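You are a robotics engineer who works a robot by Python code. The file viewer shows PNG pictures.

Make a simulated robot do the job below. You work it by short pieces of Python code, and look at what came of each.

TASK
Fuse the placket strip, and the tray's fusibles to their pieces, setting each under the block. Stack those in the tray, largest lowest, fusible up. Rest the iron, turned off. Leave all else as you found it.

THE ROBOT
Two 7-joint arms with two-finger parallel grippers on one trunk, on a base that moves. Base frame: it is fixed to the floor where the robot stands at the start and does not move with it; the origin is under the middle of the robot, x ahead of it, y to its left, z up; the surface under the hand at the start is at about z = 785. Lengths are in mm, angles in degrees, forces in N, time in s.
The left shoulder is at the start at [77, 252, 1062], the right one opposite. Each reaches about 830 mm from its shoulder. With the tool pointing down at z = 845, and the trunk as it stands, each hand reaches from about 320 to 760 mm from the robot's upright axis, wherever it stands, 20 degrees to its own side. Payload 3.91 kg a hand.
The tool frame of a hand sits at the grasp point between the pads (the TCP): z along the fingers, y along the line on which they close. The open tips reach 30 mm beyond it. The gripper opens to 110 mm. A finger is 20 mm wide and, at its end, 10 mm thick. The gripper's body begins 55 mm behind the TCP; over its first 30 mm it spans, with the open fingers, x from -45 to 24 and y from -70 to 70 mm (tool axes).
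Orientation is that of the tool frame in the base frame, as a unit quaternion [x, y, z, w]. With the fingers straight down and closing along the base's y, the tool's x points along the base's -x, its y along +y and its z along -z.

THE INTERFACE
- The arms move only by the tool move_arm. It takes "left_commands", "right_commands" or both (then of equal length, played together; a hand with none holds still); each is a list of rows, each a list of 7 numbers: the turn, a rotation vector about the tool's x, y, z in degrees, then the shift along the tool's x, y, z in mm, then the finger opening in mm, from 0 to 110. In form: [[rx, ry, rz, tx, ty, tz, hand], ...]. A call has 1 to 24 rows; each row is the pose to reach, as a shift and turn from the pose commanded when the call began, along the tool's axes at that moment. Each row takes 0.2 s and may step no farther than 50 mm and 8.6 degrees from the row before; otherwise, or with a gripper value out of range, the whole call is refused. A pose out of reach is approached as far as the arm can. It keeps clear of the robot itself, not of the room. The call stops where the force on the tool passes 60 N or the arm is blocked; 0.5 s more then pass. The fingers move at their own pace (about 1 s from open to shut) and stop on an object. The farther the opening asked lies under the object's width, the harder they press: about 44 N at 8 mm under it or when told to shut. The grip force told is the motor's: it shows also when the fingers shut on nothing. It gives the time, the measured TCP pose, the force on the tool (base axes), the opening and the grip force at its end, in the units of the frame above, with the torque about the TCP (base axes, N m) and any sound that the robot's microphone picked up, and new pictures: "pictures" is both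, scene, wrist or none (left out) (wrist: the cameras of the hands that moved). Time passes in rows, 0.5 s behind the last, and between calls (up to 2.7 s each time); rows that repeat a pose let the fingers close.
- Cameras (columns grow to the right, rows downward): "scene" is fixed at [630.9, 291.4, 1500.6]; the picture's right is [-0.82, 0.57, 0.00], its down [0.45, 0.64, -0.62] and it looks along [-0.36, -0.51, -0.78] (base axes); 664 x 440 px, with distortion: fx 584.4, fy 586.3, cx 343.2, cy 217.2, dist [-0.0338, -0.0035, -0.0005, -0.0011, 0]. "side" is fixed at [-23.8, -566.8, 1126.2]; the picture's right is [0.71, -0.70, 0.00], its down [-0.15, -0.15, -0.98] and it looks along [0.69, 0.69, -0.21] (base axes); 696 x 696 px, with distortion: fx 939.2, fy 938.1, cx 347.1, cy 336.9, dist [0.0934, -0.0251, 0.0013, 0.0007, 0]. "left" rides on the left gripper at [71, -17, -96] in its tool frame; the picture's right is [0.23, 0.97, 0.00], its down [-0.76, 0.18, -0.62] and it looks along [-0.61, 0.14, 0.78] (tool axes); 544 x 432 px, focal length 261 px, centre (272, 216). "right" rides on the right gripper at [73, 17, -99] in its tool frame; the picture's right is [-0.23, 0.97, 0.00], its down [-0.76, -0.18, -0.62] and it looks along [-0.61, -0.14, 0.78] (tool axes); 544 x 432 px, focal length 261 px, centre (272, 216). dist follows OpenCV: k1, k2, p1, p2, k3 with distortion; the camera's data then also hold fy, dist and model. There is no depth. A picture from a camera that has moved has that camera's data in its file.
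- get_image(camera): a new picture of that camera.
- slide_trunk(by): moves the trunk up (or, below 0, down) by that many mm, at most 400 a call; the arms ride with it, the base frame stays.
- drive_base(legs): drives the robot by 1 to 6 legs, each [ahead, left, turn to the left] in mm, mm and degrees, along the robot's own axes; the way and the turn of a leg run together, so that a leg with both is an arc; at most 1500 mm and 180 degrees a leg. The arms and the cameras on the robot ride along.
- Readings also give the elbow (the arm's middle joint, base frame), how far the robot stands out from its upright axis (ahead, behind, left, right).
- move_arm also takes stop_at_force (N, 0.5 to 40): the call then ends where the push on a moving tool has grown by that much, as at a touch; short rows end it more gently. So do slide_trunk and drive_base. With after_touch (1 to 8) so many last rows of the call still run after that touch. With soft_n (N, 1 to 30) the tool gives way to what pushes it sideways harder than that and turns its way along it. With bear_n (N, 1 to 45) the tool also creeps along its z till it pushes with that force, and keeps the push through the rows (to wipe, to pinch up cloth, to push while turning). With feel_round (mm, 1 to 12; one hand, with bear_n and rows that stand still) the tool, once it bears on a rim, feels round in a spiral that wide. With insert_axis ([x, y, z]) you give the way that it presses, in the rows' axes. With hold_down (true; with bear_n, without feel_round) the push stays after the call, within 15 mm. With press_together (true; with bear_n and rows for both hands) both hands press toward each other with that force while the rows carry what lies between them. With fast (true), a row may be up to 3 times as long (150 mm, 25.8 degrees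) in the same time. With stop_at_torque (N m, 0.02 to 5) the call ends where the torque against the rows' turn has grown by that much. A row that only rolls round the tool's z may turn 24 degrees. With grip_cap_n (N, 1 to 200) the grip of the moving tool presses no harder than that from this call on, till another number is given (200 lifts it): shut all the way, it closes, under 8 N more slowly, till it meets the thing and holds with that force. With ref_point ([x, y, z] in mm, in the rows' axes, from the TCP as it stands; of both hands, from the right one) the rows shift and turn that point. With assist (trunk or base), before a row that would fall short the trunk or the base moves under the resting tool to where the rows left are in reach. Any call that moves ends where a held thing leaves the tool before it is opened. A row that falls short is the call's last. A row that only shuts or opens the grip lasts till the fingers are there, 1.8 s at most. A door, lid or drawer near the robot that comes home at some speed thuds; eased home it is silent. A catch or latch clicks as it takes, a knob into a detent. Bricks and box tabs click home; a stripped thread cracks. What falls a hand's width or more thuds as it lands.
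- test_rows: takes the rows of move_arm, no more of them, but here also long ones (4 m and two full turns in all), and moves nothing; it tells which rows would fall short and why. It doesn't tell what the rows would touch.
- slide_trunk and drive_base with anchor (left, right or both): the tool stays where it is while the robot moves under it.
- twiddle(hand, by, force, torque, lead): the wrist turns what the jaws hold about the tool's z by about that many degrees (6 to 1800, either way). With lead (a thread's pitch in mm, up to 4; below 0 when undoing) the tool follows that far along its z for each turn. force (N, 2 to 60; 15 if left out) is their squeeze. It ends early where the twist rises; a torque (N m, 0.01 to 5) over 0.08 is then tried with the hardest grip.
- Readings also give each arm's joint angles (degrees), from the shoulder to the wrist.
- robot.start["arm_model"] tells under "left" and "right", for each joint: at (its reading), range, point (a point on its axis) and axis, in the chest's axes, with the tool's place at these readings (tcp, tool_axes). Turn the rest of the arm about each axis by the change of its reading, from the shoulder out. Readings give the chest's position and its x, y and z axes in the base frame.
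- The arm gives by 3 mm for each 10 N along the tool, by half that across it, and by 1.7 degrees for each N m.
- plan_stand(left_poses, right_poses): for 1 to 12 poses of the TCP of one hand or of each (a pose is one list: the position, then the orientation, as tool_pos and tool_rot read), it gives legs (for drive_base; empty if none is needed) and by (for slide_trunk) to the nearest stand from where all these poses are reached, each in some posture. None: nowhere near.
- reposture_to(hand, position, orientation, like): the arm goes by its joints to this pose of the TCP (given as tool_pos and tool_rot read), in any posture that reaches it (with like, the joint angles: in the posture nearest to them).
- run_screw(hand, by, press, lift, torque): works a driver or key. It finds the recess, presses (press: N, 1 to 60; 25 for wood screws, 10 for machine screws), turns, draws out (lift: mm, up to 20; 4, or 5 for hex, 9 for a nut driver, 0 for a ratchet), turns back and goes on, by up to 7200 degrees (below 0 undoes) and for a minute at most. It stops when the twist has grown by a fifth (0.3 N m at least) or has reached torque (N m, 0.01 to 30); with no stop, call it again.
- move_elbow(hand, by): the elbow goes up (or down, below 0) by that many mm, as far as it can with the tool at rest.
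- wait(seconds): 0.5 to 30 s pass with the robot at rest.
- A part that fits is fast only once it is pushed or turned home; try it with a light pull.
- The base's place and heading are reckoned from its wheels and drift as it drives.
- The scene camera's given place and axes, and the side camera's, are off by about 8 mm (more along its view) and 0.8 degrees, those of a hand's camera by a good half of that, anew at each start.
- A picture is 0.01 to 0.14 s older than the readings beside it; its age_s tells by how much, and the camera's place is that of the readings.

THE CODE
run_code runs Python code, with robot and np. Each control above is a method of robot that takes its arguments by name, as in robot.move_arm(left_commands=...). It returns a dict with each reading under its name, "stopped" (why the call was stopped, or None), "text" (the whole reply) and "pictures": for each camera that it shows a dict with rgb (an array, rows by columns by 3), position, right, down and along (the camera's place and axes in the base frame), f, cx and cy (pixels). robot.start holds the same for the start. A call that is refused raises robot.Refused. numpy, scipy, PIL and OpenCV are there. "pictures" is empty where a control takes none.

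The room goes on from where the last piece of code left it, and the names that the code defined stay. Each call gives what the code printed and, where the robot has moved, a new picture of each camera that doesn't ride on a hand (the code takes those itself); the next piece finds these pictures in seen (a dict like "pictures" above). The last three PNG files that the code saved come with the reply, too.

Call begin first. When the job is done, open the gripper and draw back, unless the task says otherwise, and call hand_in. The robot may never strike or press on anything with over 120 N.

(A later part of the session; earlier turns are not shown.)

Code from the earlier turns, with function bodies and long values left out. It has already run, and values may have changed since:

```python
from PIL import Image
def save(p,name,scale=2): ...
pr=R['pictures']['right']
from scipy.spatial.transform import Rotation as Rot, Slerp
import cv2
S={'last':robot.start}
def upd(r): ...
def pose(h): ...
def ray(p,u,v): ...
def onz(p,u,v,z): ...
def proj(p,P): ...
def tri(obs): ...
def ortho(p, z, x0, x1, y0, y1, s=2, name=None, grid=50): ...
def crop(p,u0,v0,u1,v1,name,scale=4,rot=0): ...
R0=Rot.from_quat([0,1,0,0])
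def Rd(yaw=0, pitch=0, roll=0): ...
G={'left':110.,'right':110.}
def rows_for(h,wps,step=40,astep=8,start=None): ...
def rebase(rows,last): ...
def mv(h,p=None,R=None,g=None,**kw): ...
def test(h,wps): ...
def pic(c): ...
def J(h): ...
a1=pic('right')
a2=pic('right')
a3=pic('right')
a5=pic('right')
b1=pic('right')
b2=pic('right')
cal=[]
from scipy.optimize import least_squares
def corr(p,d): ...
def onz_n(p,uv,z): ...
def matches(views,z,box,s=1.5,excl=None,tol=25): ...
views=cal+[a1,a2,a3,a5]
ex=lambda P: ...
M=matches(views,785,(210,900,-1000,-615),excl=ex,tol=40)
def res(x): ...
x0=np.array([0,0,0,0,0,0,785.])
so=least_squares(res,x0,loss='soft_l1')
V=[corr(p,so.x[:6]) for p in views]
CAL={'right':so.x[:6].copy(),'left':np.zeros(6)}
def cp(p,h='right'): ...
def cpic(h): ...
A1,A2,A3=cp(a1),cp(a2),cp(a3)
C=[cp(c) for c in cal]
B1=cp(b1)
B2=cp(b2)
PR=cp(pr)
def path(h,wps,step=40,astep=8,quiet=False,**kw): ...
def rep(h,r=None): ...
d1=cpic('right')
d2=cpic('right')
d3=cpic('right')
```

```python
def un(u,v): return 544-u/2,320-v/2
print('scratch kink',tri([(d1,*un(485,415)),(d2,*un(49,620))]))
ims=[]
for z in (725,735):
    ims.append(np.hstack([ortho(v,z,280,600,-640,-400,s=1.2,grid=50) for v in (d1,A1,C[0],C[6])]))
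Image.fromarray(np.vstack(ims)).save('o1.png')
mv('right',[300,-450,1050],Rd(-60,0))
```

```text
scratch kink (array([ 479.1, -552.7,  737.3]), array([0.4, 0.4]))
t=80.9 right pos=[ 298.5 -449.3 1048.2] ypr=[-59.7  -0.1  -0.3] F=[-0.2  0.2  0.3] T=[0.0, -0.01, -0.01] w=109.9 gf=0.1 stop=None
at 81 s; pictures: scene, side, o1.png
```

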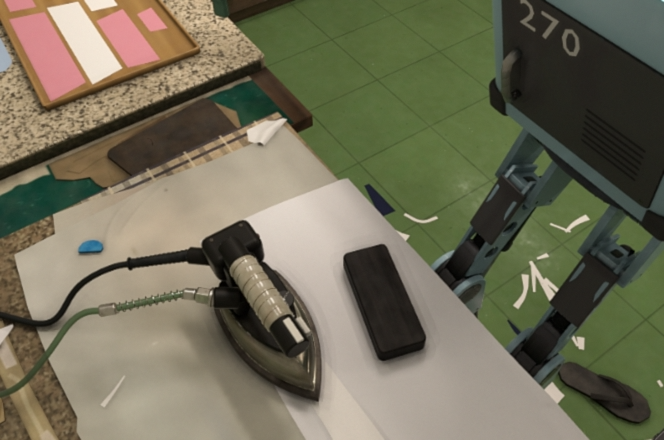

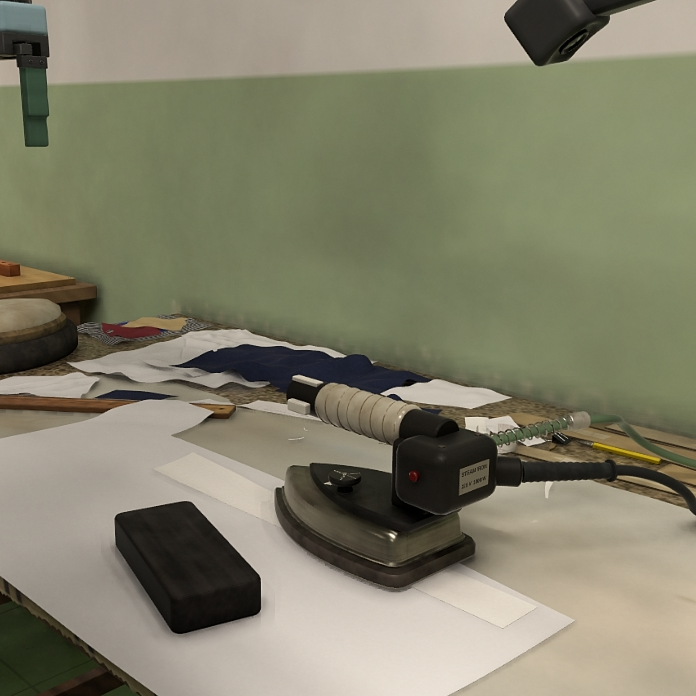

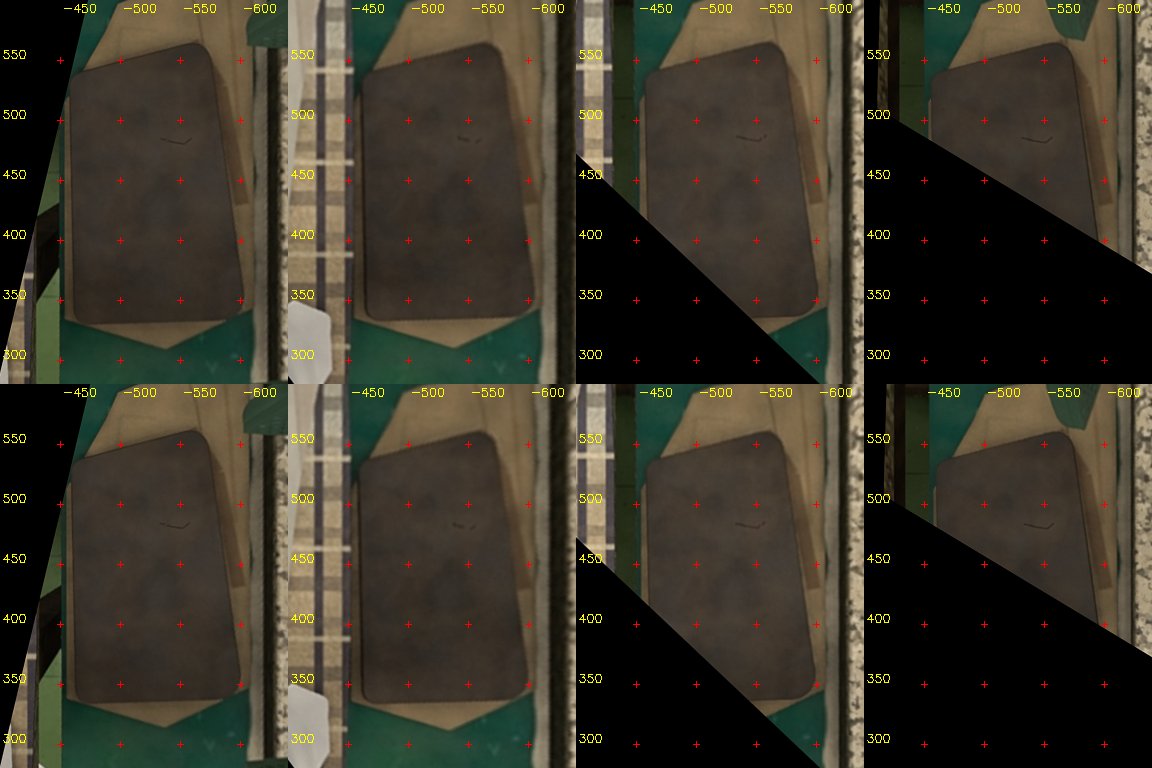

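```python
mv('right',[400,-60,1030],Rd(0,-10),0); e1=cpic('right')
mv('right',[480,-60,1030],Rd(-90,-15),0); e2=cpic('right')
mv('right',[560,-30,1030],Rd(-90,-15),0); e3=cpic('right')
mv('right',[640,-60,1030],Rd(-30,-15),0); e4=cpic('right')
mv('right',[520,110,1000],Rd(0,-10),0); e5=cpic('right')
Image.fromarray(np.vstack([np.hstack([c['rgb'][:300] for c in cc]) for cc in ((e1,e2),(e3,e4))])).save('c1.png')
save(e1,'c2.png'); save(e5,'c3.png')
J('right')
```

```text
t=83.7 right pos=[ 400.9  -60.  1029.1] ypr=[ 0.1 -9.5 -0.1] F=[-0.4 -1.2 -0.4] T=[0.01, 0.0, 0.0] w=0.0 gf=34.1 stop=None
t=86.5 right pos=[ 481.   -59.9 1031.8] ypr=[-90.6 -15.2  -0.6] F=[0.  0.1 0.2] T=[0.0, 0.0, -0.02] w=0.0 gf=33.9 stop=None
t=87.6 right pos=[ 559.2  -30.9 1029.4] ypr=[-90.  -15.1   0.3] F=[-0.5 -0.5  0. ] T=[0.03, 0.01, 0.01] w=0.0 gf=34.0 stop=None
t=89.6 right pos=[ 625.   -55.8 1030.6] ypr=[-41.2 -14.7  -0.1] F=[0.1 0.3 0.8] T=[0.01, 0.0, 0.03] w=0.0 gf=34.2 stop=None
   >> right hand out of reach, approached as far as the arm can: row 7 (row 7: the arm is stretched; short by 6.0 mm and 4.0 degrees)
t=91.5 right pos=[ 519.   109.5 1001.1] ypr=[ -0.2 -10.1   0.2] F=[-0.4  0.4 -0.7] T=[0.0, 0.01, 0.0] w=0.0 gf=34.1 stop=None
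right [105.2, -17.5, -88.2, 36.5, -85.6, 95.1, -125.3] elbow [347.4, -119.8, 1191.3] chest [21.4, 0.4, 1215.9] base [-1.6, -0.6, -0.2]
at 91 s; pictures: scene, side, c1.png, c2.png, c3.png
```

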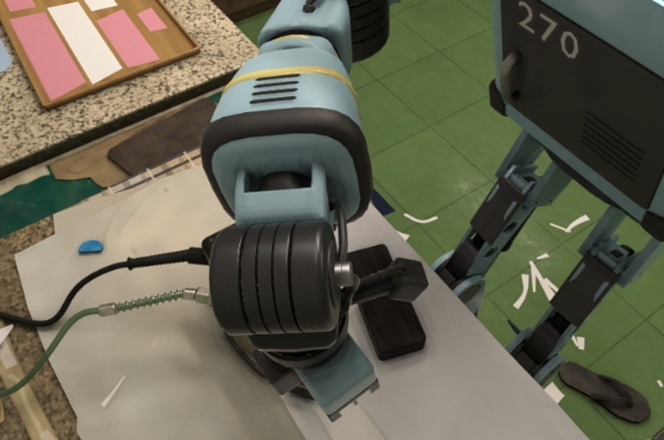

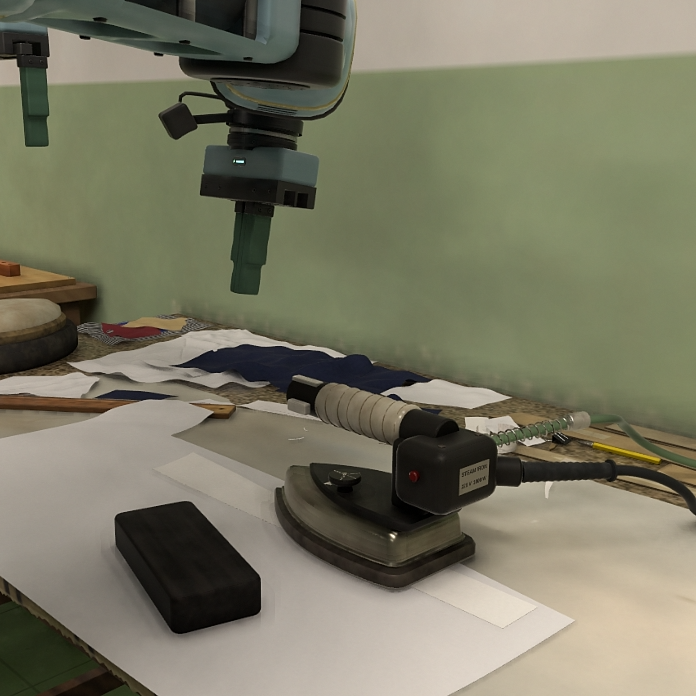

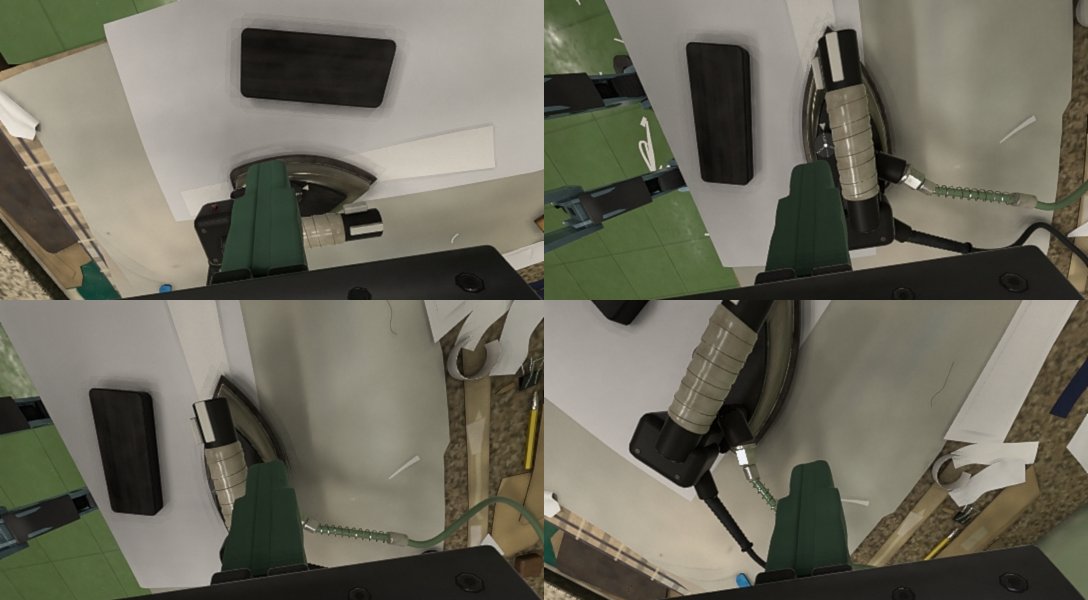

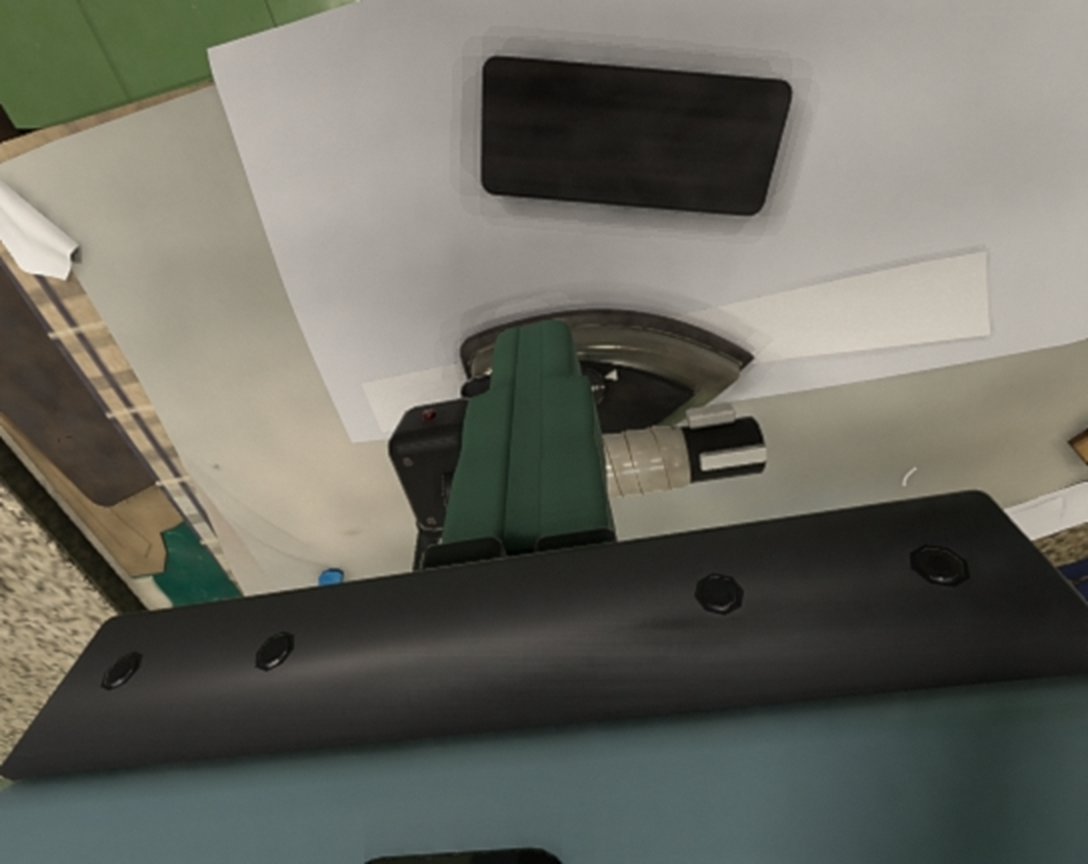

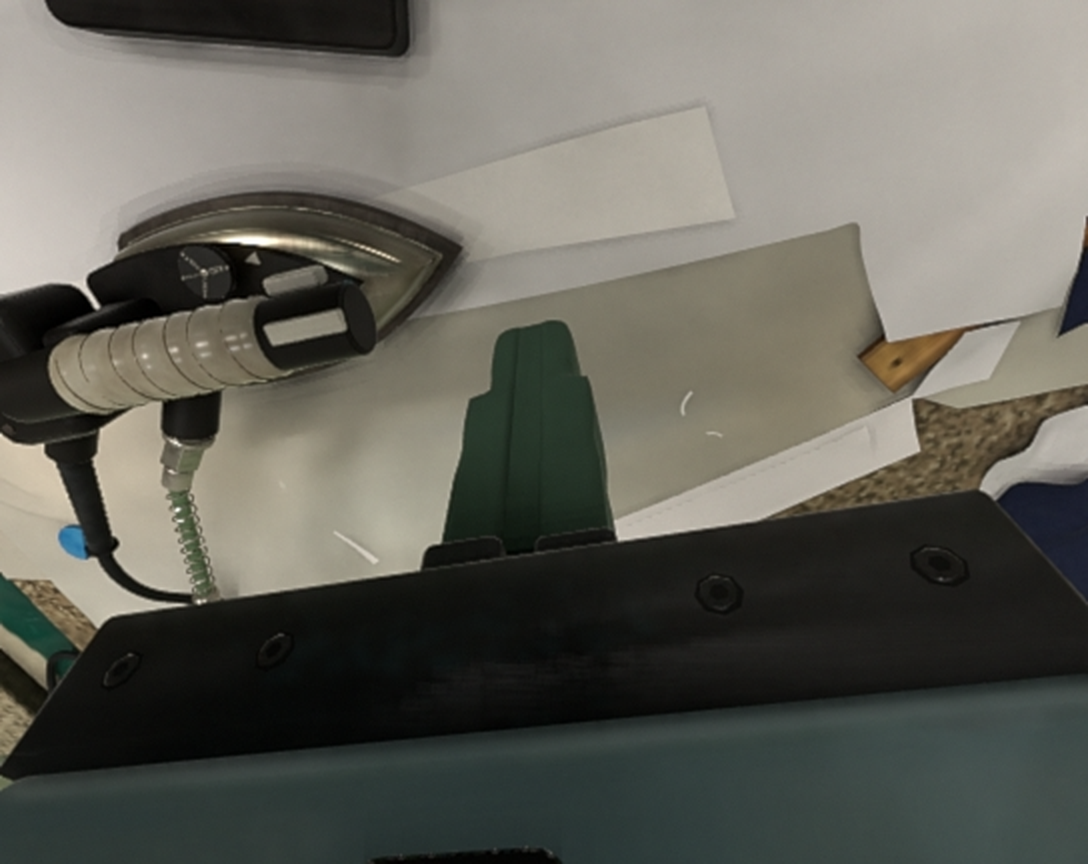

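```python
mv('right',[470,-150,1060],Rd(-30,0),0)
print('strip L far',tri([(e5,735/2,219/2),(e1,990/2,334/2),(B1,1032/2,240/2)]))
print('strip L near',tri([(e5,706/2,106/2),(e1,986/2,252/2),(B1,1030/2,133/2)]))
print('nose',tri([(e5,463/2,246/2),(e1,753/2,357/2),(e3,222,75)]))
print('btn top',tri([(e5,265/2,331/2),(e1,701/2,461/2),(B1,697/2,355/2)]))
print('dial',tri([(e5,203/2,272/2),(B1,556/2,293/2),(B2,689/2,91/2)]))
Image.fromarray(np.vstack([np.hstack([ortho(v,z,290,430,-120,100,s=1.8,grid=20) for v in (e1,e2,e3)]) for z in (812,818,824)])).save('o1.png')
Image.fromarray(np.vstack([np.hstack([ortho(v,793,420,590,-180,100,s=2,grid=20) for v in vv]) for vv in ((e1,e2),(e3,e5))])).save('o2.png')
Image.fromarray(np.vstack([np.hstack([ortho(v,894,420,590,-200,80,s=2,grid=20) for v in vv]) for vv in ((B1,e2),(e4,e5))])).save('o3.png')
```

```text
t=93.3 right pos=[ 470.  -151.1 1061.3] ypr=[-30.1  -0.1   0.3] F=[-0.3 -0.2  0.4] T=[0.01, 0.01, 0.01] w=0.0 gf=34.4 stop=None
strip L far (array([526.7, 213.8, 782. ]), array([0.4, 0.2, 0.2]))
strip L near (array([467.9, 201.7, 782.7]), array([0.5, 0.7, 0.3]))
nose (array([505.5,  56. , 790.1]), array([1.4, 1.1, 1. ]))
btn top (array([503.4,  -4.8, 908.6]), array([0.1, 0.2, 0.3]))
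dial (array([480.2, -61.2, 848.1]), array([0.1, 0.5, 0.6]))
at 93 s; pictures: scene, side, o1.png, o2.png, o3.png
```

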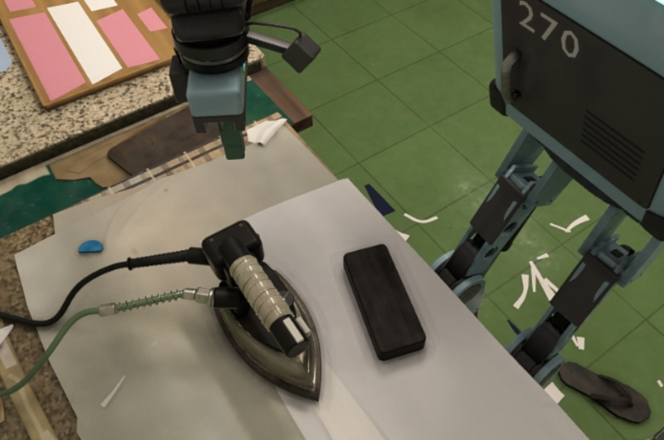

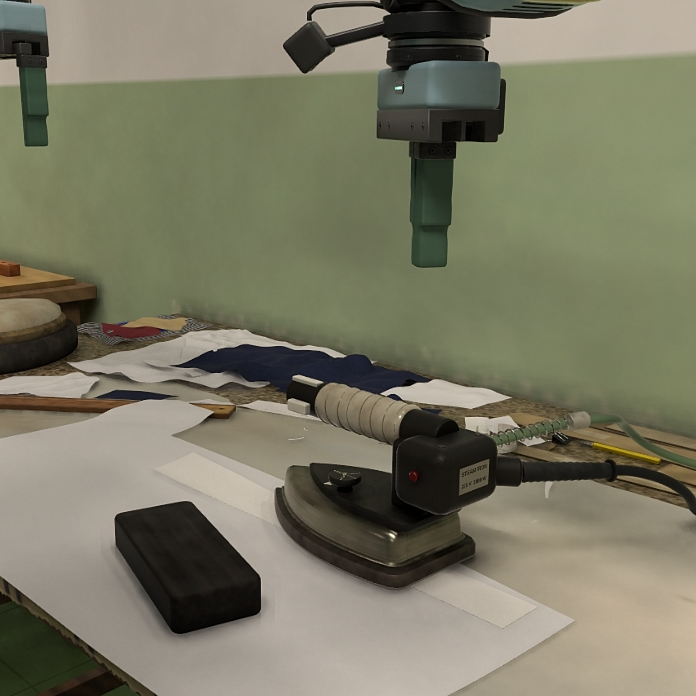

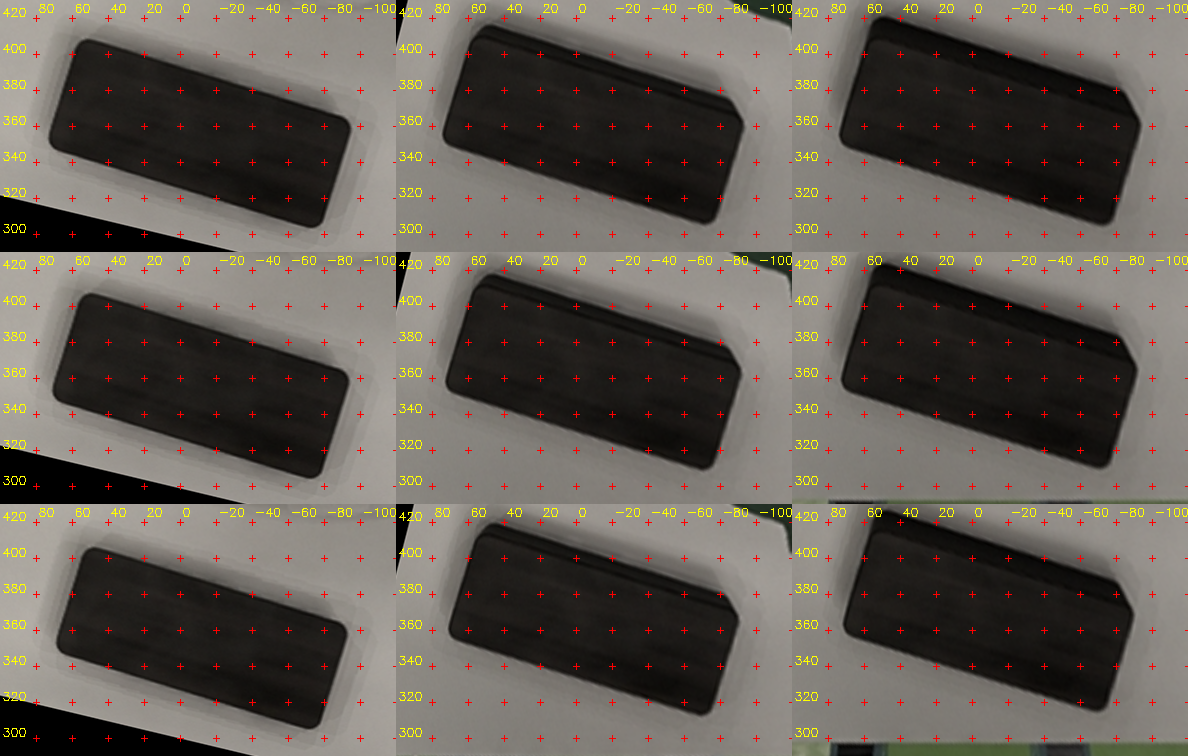

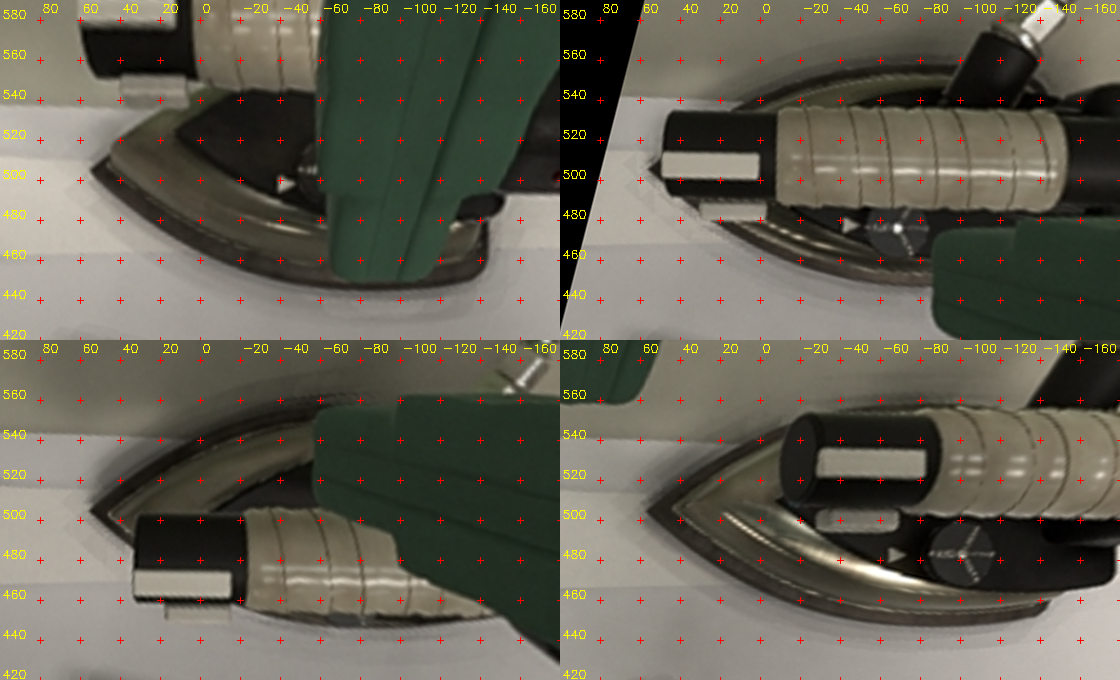

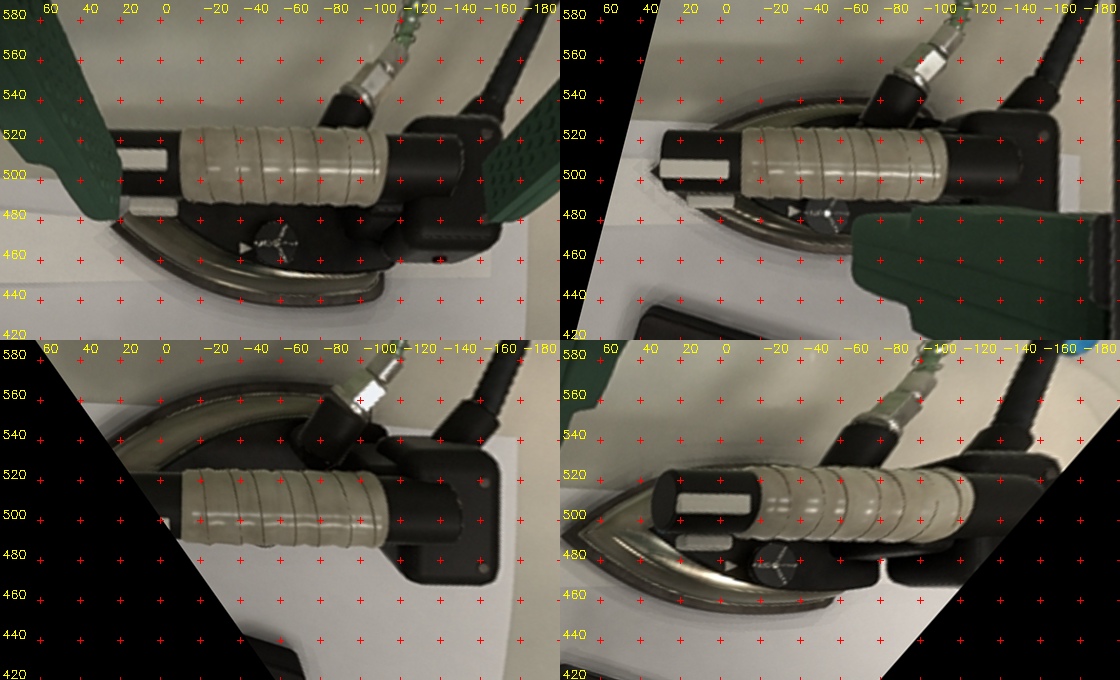

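```python
BLOCK0=dict(c=np.array([356,-10.5]),ang=74.)
r=upd(robot.slide_trunk(by=-70)); rep('right'); J('right')
mv('right',[505,-63,990],Rd(-90),62)
test('right',[([505,-63,896],Rd(-90)),([505,-63,960],Rd(-90)),([480,-330,960],Rd(-130)),([432,-523,960],Rd(-176)),([432,-523,848],Rd(-176))])
mv('right',[505,-63,945]); f1=cpic('right'); save(f1,'c1.png')
```

```text
t=94.7 right pos=[ 470.2 -150.2  990. ] ypr=[-30.3   0.2   0.2] F=[-0.7  1.  -0.7] T=[0.01, 0.03, 0.02] w=0.0 gf=34.0 stop=None
right [107.9, 35.2, -68.8, 109.2, -92.6, 107.1, -77.6] elbow [352.5, -420.6, 1090.5] chest [48.8, 0.8, 1137.8] base [-1.7, -0.5, -0.2]
t=96.8 right pos=[505.4 -63.2 989.9] ypr=[-90.2  -0.1  -0.4] F=[ 0.1 -0.4  0.6] T=[0.02, -0.01, 0.02] w=62.0 gf=0.1 stop=None
every row is in reach
t=97.6 right pos=[504.8 -63.5 944.2] ypr=[-90.   -0.2  -0.4] F=[-0.1 -0.2 -0.4] T=[-0.02, -0.05, -0.02] w=62.0 gf=0.1 stop=None
at 98 s; pictures: scene, side, c1.png
```

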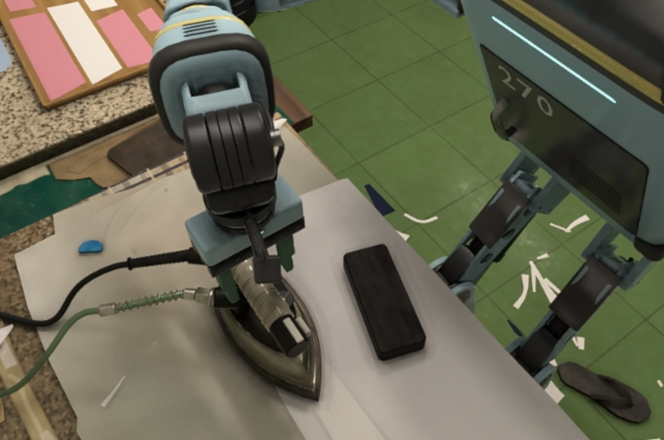

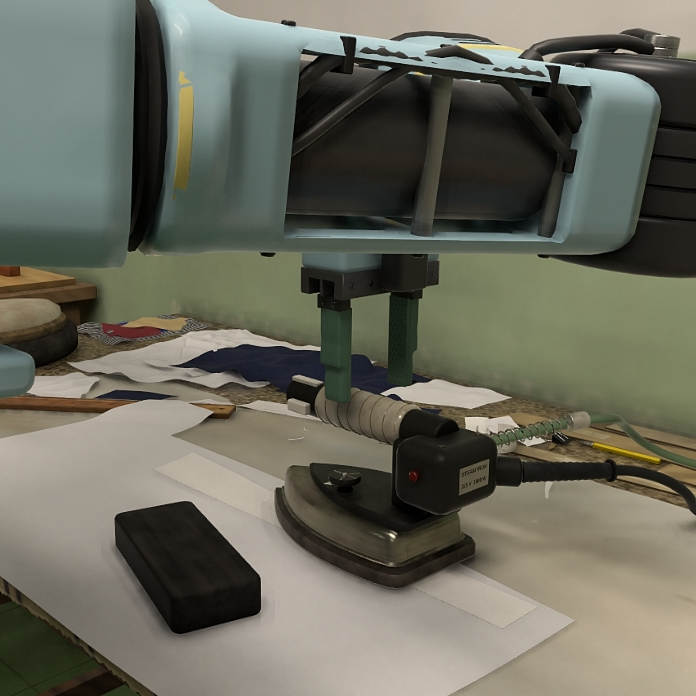

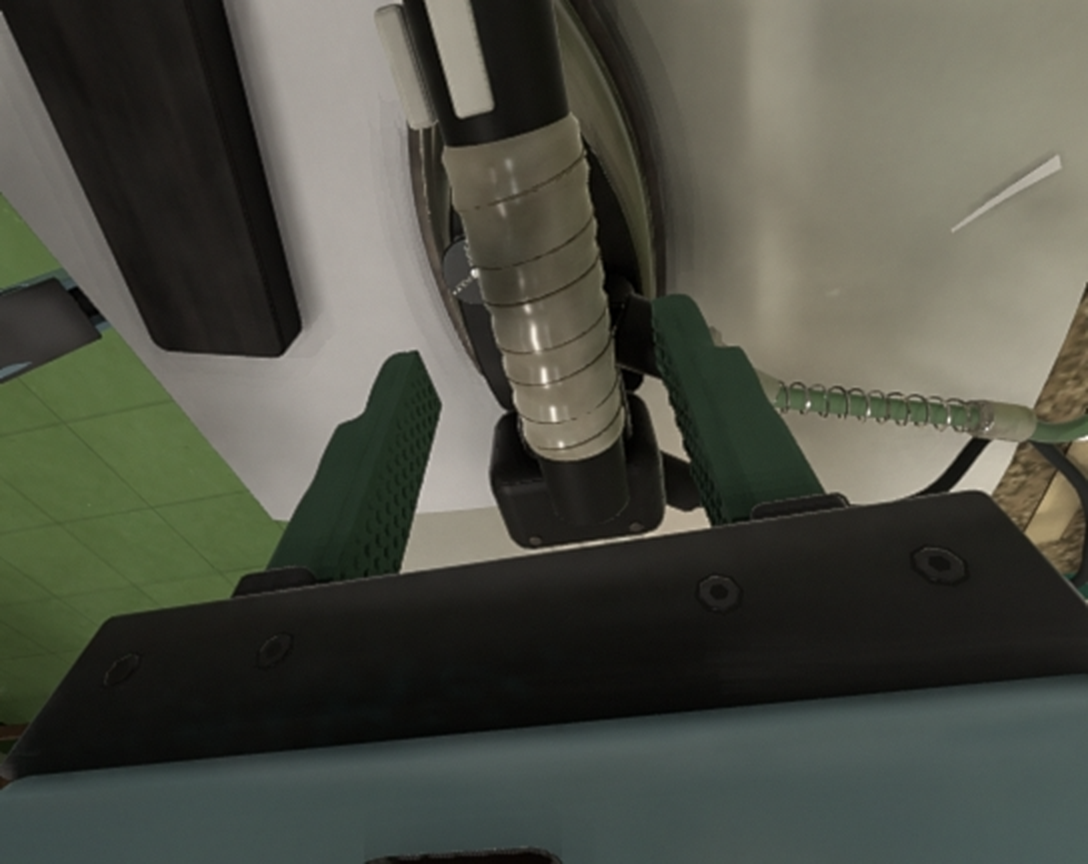

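```python
def hold(h,n=3,g=None,**kw):
    g=G[h] if g is None else g
    r=upd(robot.move_arm(**{h+'_commands':[[0,0,0,0,0,0,float(g)]]*n},**kw)); G[h]=g; rep(h,r); return r
r=mv('right',[505,-63,893],Rd(-90),stop_at_force=5)
if not r['bad']:
    hold('right',3,0)
    f2=cpic('right')
    mv('right',pose('right')[0]+[0,0,30],step=10)
    hold('right',3)
    f3=cpic('right'); save(f3,'c1.png')
```

```text
t=100.1 right pos=[505.  -64.4 892.7] ypr=[-89.9   0.2  -0.1] F=[0.1 0.2 0.4] T=[0.02, 0.02, 0.02] w=62.0 gf=0.0 stop=None
t=101.2 right pos=[505.2 -63.4 893.1] ypr=[-90.    0.2  -0.2] F=[3.8 0.9 0. ] T=[0.02, 0.03, 0.02] w=31.1 gf=43.9 stop=None
t=102.4 right pos=[505.4 -63.3 923.7] ypr=[-90.   -0.1  -0.1] F=[ -0.1   0.2 -22.5] T=[0.22, 0.07, -0.01] w=31.1 gf=44.0 stop=None
t=103.7 right pos=[505.5 -63.5 924.1] ypr=[-90.    0.2  -0.1] F=[  0.   -1.  -21.2] T=[0.23, 0.0, 0.01] w=31.1 gf=43.9 stop=None
at 104 s; pictures: scene, side, c1.png
```

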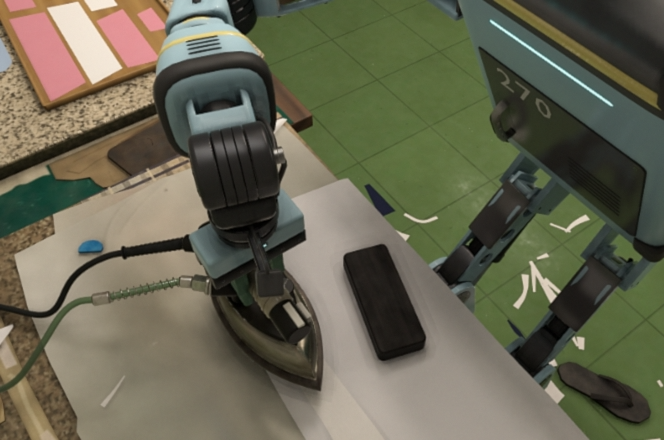

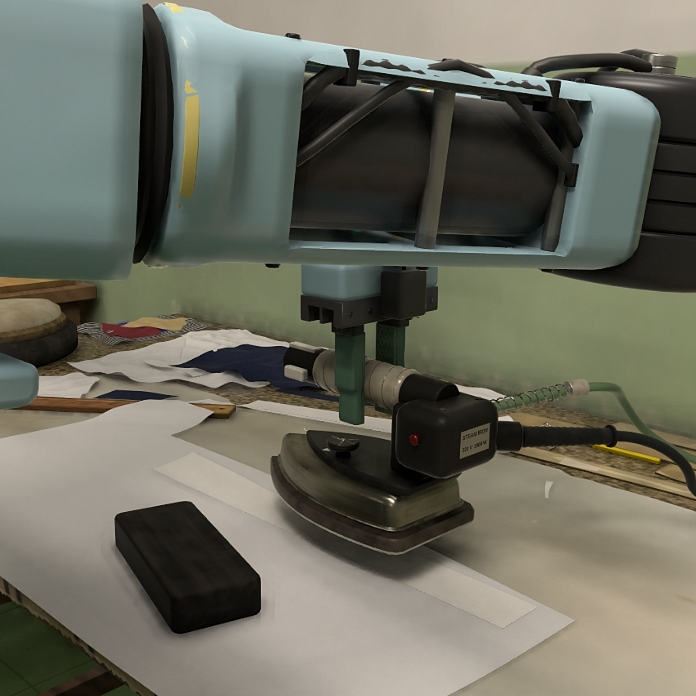

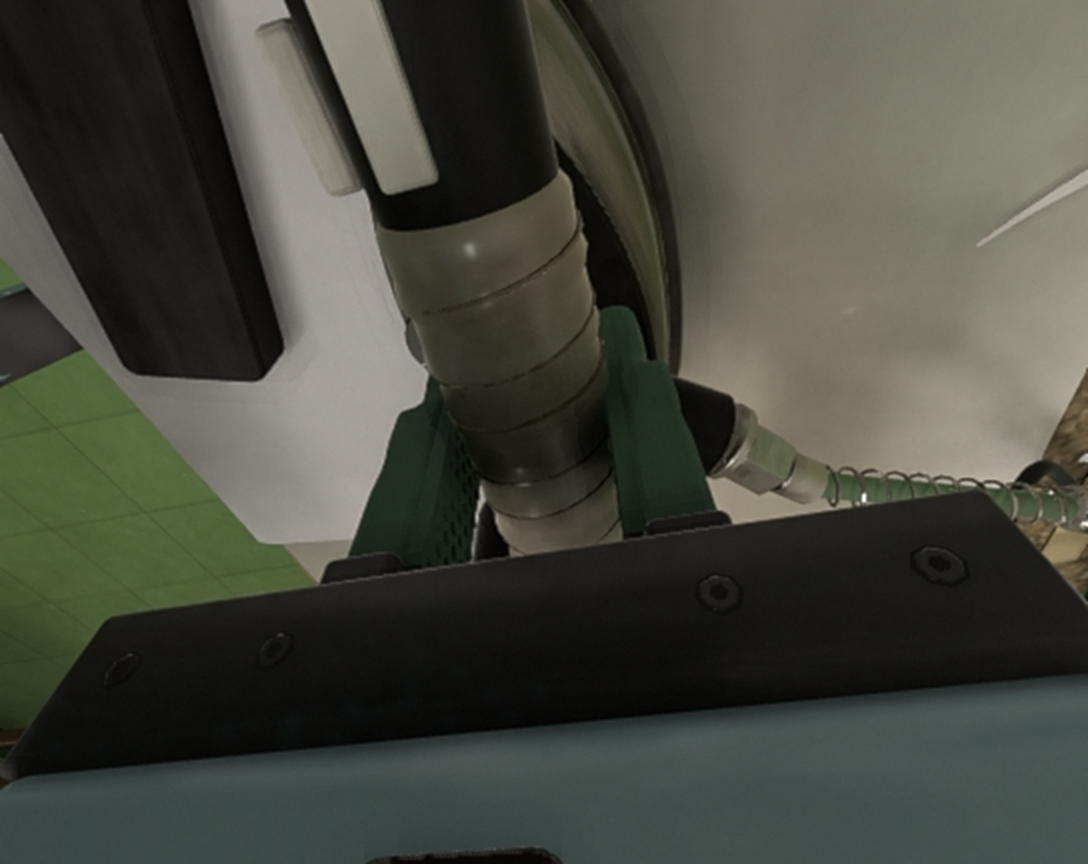

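```python
path('right',[([505,-63,950],Rd(-90)),([470,-330,950],Rd(-135)),([426,-524,950],Rd(-176))],step=25,astep=5)
mv('right',[426,-524,905],step=15)
f4=cpic('right'); save(f4,'c1.png'); J('right')
ortho(f4,735,280,600,-660,-400,s=2,name='o1.png')
```

```text
t=108.6 right pos=[ 425.8 -523.7  948.8] ypr=[-176.    -0.2    0.2] F=[  1.6   1.2 -21.8] T=[0.14, -0.25, 0.26] w=31.1 gf=43.7 stop=None
t=109.8 right pos=[ 427.1 -525.   905.9] ypr=[-176.     0.     0.5] F=[  0.5   1.  -20. ] T=[0.1, -0.13, 0.24] w=31.1 gf=44.0 stop=None
right [101.5, 84.9, -78.8, 101.6, -92.8, 85.8, 12.7] elbow [122.1, -579.1, 1120.4] chest [48.6, 0.5, 1139.4] base [-1.6, -0.5, -0.2]
at 110 s; pictures: scene, side, c1.png, o1.png
```

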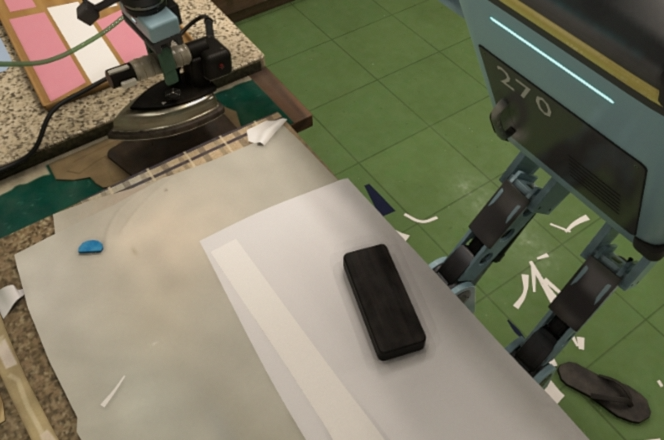

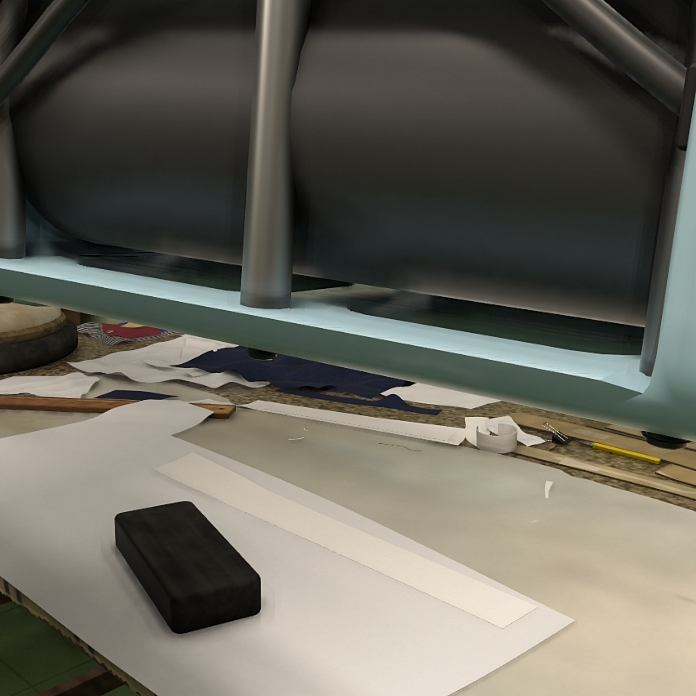

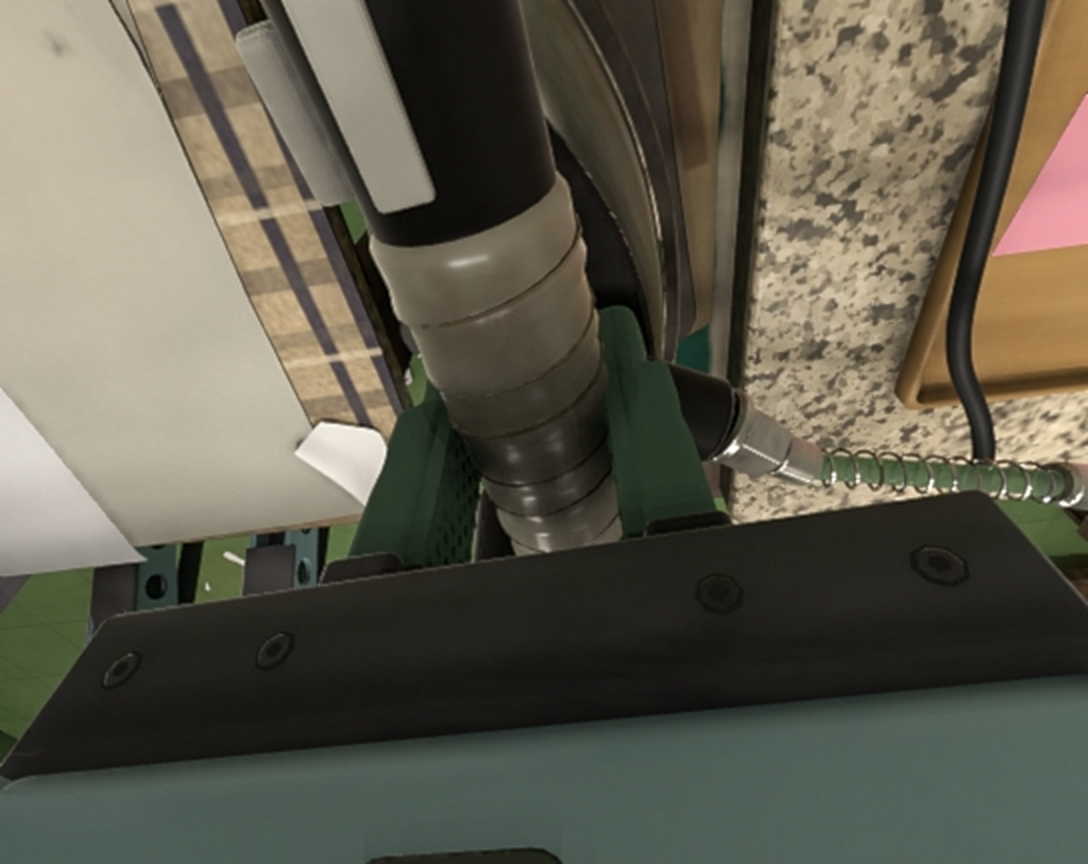

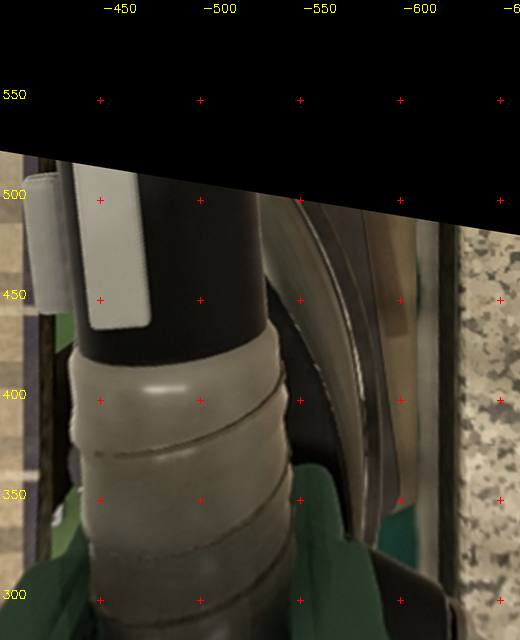

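```python
mv('right',[426,-524,865],step=15)
r=mv('right',[426,-524,838],step=3,stop_at_force=16)
hold('right',3)
f5=cpic('right'); save(f5,'c1.png')
```

```text
t=111.0 right pos=[ 425.3 -523.1  865.2] ypr=[-176.     0.     0.6] F=[ -0.3   1.  -20.9] T=[-0.01, -0.12, 0.22] w=31.1 gf=44.2 stop=None
t=113.6 right pos=[ 426.4 -523.   848.2] ypr=[-176.2    0.6    0.7] F=[  0.7   1.3 -19.2] T=[-0.05, -0.05, 0.26] w=31.1 gf=43.8 stop=stopped in row 10 (right hand): the force on the tool changed by as much as was asked; the commanded pose now lies on the row's line, as far along as the tool got
   >> stopped in row 10 (right hand): the force on the tool changed by as much as was asked; the commanded pose now lies on the row's line, as far along as the tool got
t=114.3 right pos=[ 425.6 -523.2  848. ] ypr=[-175.9    0.1    0.5] F=[  1.2   0.  -18.8] T=[-0.18, -0.09, 0.21] w=31.1 gf=43.6 stop=None
at 114 s; pictures: scene, side, c1.png
```

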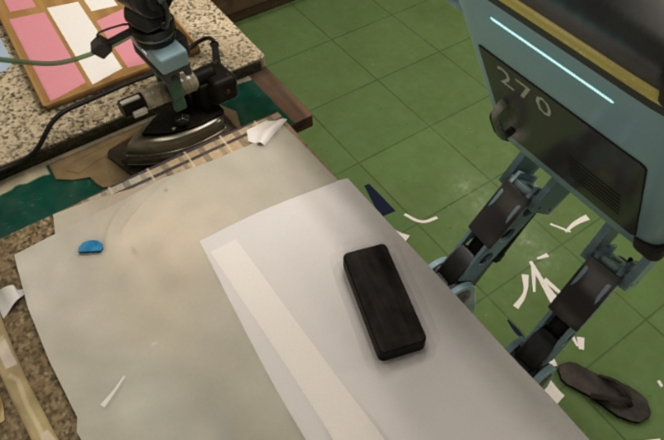

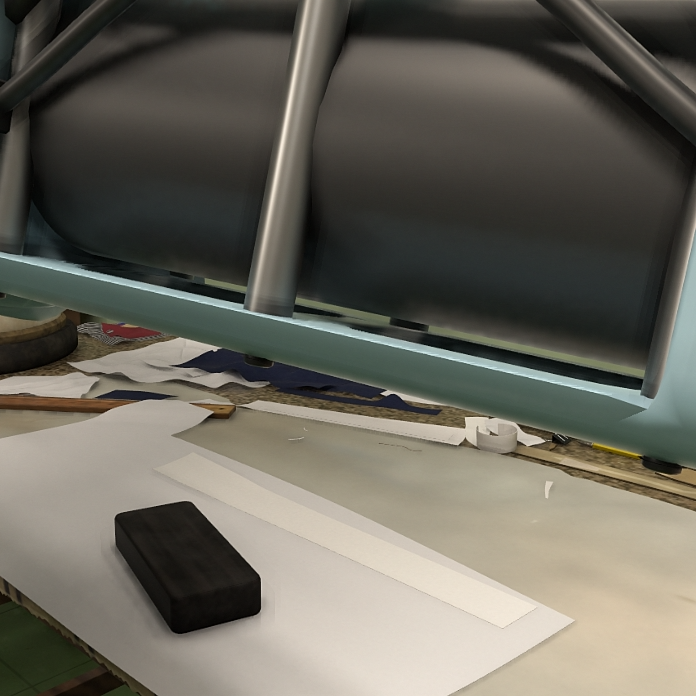

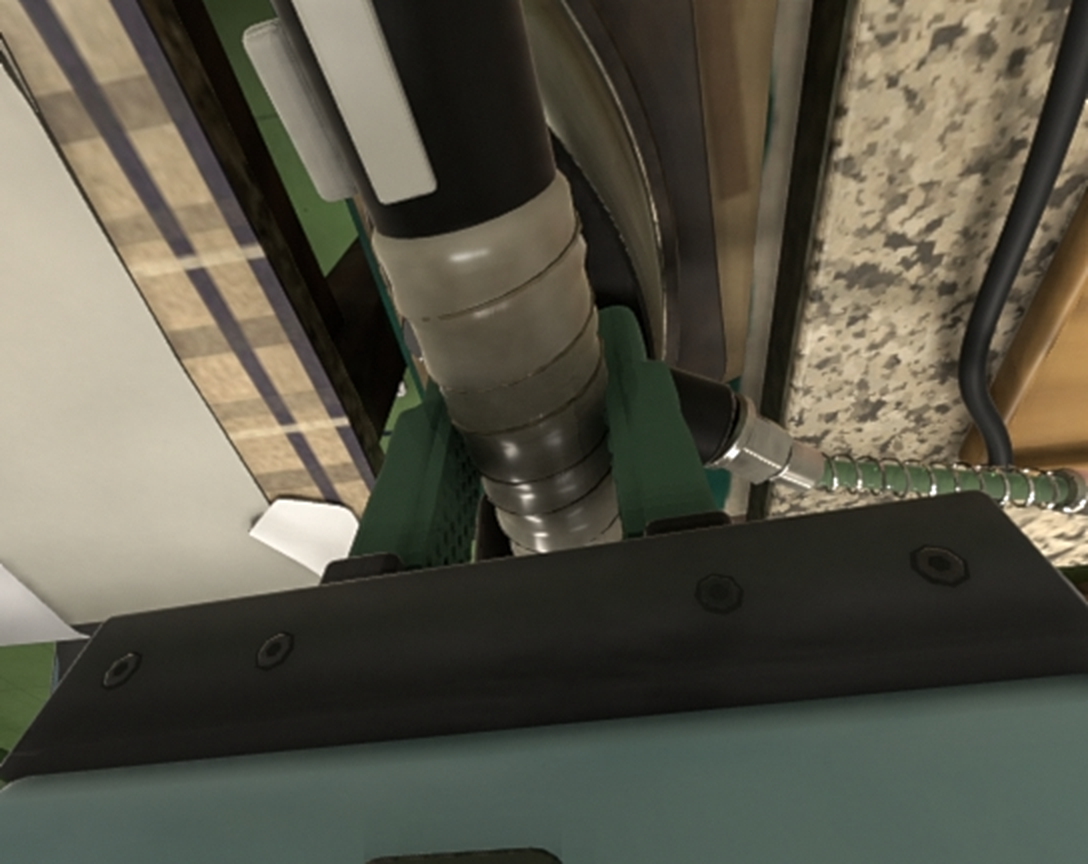

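```python
def dz(h,d,n=1,g=None,quiet=False,**kw):
    # relative move in base axes; d scalar (z) or vector
    d=np.array([0,0,d],float) if np.isscalar(d) else np.array(d,float)
    g=G[h] if g is None else g
    t=pose(h)[1].inv().apply(d)
    rows=[[0,0,0]+[float(x) for x in t*(i+1)/n]+[float(g)] for i in range(n)]
    r=upd(robot.move_arm(**{h+'_commands':rows},**kw)); G[h]=g
    if not quiet or r['stopped']: rep(h,r)
    return r
for i in range(6):
    r=dz('right',-1.5)
    if r['right_wrist_force'][2]>-3: break
```

```text
t=114.8 right pos=[ 425.8 -523.3  847.8] ypr=[-175.8    0.4    0.4] F=[  1.4   0.9 -15.2] T=[-0.16, 0.11, 0.2] w=31.1 gf=43.9 stop=None
t=115.2 right pos=[ 426.1 -523.2  847.5] ypr=[-175.9    0.5    0.4] F=[  2.5   1.1 -12.9] T=[-0.17, 0.21, 0.21] w=31.1 gf=44.4 stop=None
t=115.7 right pos=[ 426.8 -524.4  848.1] ypr=[-175.9    0.8    0.5] F=[  3.1   0.3 -10.7] T=[-0.2, 0.33, 0.18] w=31.1 gf=43.9 stop=None
t=116.2 right pos=[ 427.5 -522.9  847.4] ypr=[-175.9    0.8    0.5] F=[  3.3   1.3 -10.3] T=[-0.22, 0.35, 0.22] w=31.1 gf=43.6 stop=None
t=116.7 right pos=[ 427.2 -522.8  845.7] ypr=[-175.9    0.7    0.4] F=[ 4.8  1.5 -7.6] T=[-0.16, 0.38, 0.18] w=31.1 gf=44.1 stop=None
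t=117.2 right pos=[ 429. -522.  846.] ypr=[-175.9    0.7    0.4] F=[ 5.5  2.1 -4.8] T=[-0.18, 0.41, 0.21] w=31.1 gf=44.1 stop=None
at 117 s; pictures: scene, side
```

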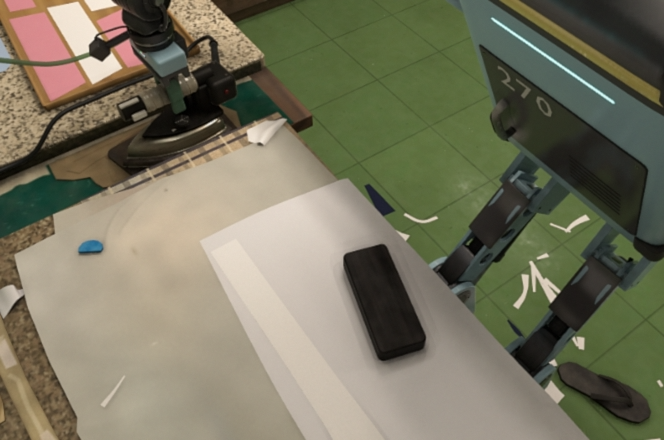

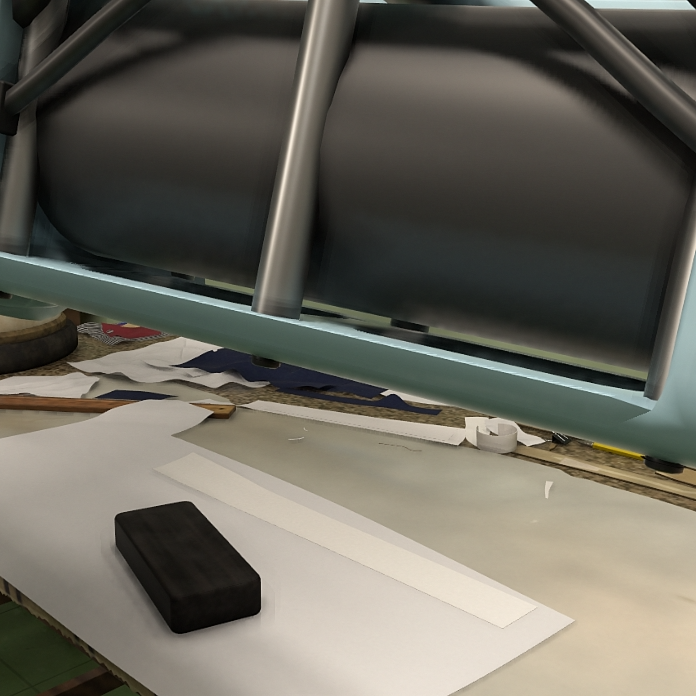

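```python
hold('right',2,62)
mv('right',[427,-523,960],Rd(-176))
mv('right',[440,-540,960],Rd(-90,-5),110); g1=cpic('right'); save(g1,'c1.png')
mv('right',[520,-100,1000],Rd(0,-10)); g2=cpic('right'); ortho(g2,782,420,600,-300,280,s=2,name='o1.png')
sc2=None
```

```text
t=119.8 right pos=[ 428.9 -521.1  846.8] ypr=[-176.    -0.3    0.1] F=[-1.  -0.3  1.2] T=[0.01, 0.02, 0.03] w=62.3 gf=0.1 stop=None
t=121.0 right pos=[ 425.9 -525.8  953.8] ypr=[-176.1   -0.2   -0.1] F=[ 0.1 -1.1  0.3] T=[-0.02, 0.01, -0.01] w=62.3 gf=0.0 stop=None
t=123.5 right pos=[ 438.2 -539.3  958.6] ypr=[-89.6  -4.9  -0.2] F=[ 0.   0.7 -0.3] T=[0.05, 0.0, -0.01] w=109.3 gf=0.1 stop=None
t=126.4 right pos=[ 522.7  -97.3 1000. ] ypr=[ -0.2 -10.1  -0.1] F=[ 0.9 -0.6 -0.3] T=[0.04, -0.01, -0.01] w=109.3 gf=0.1 stop=None
at 126 s; pictures: scene, side, c1.png, o1.png
```

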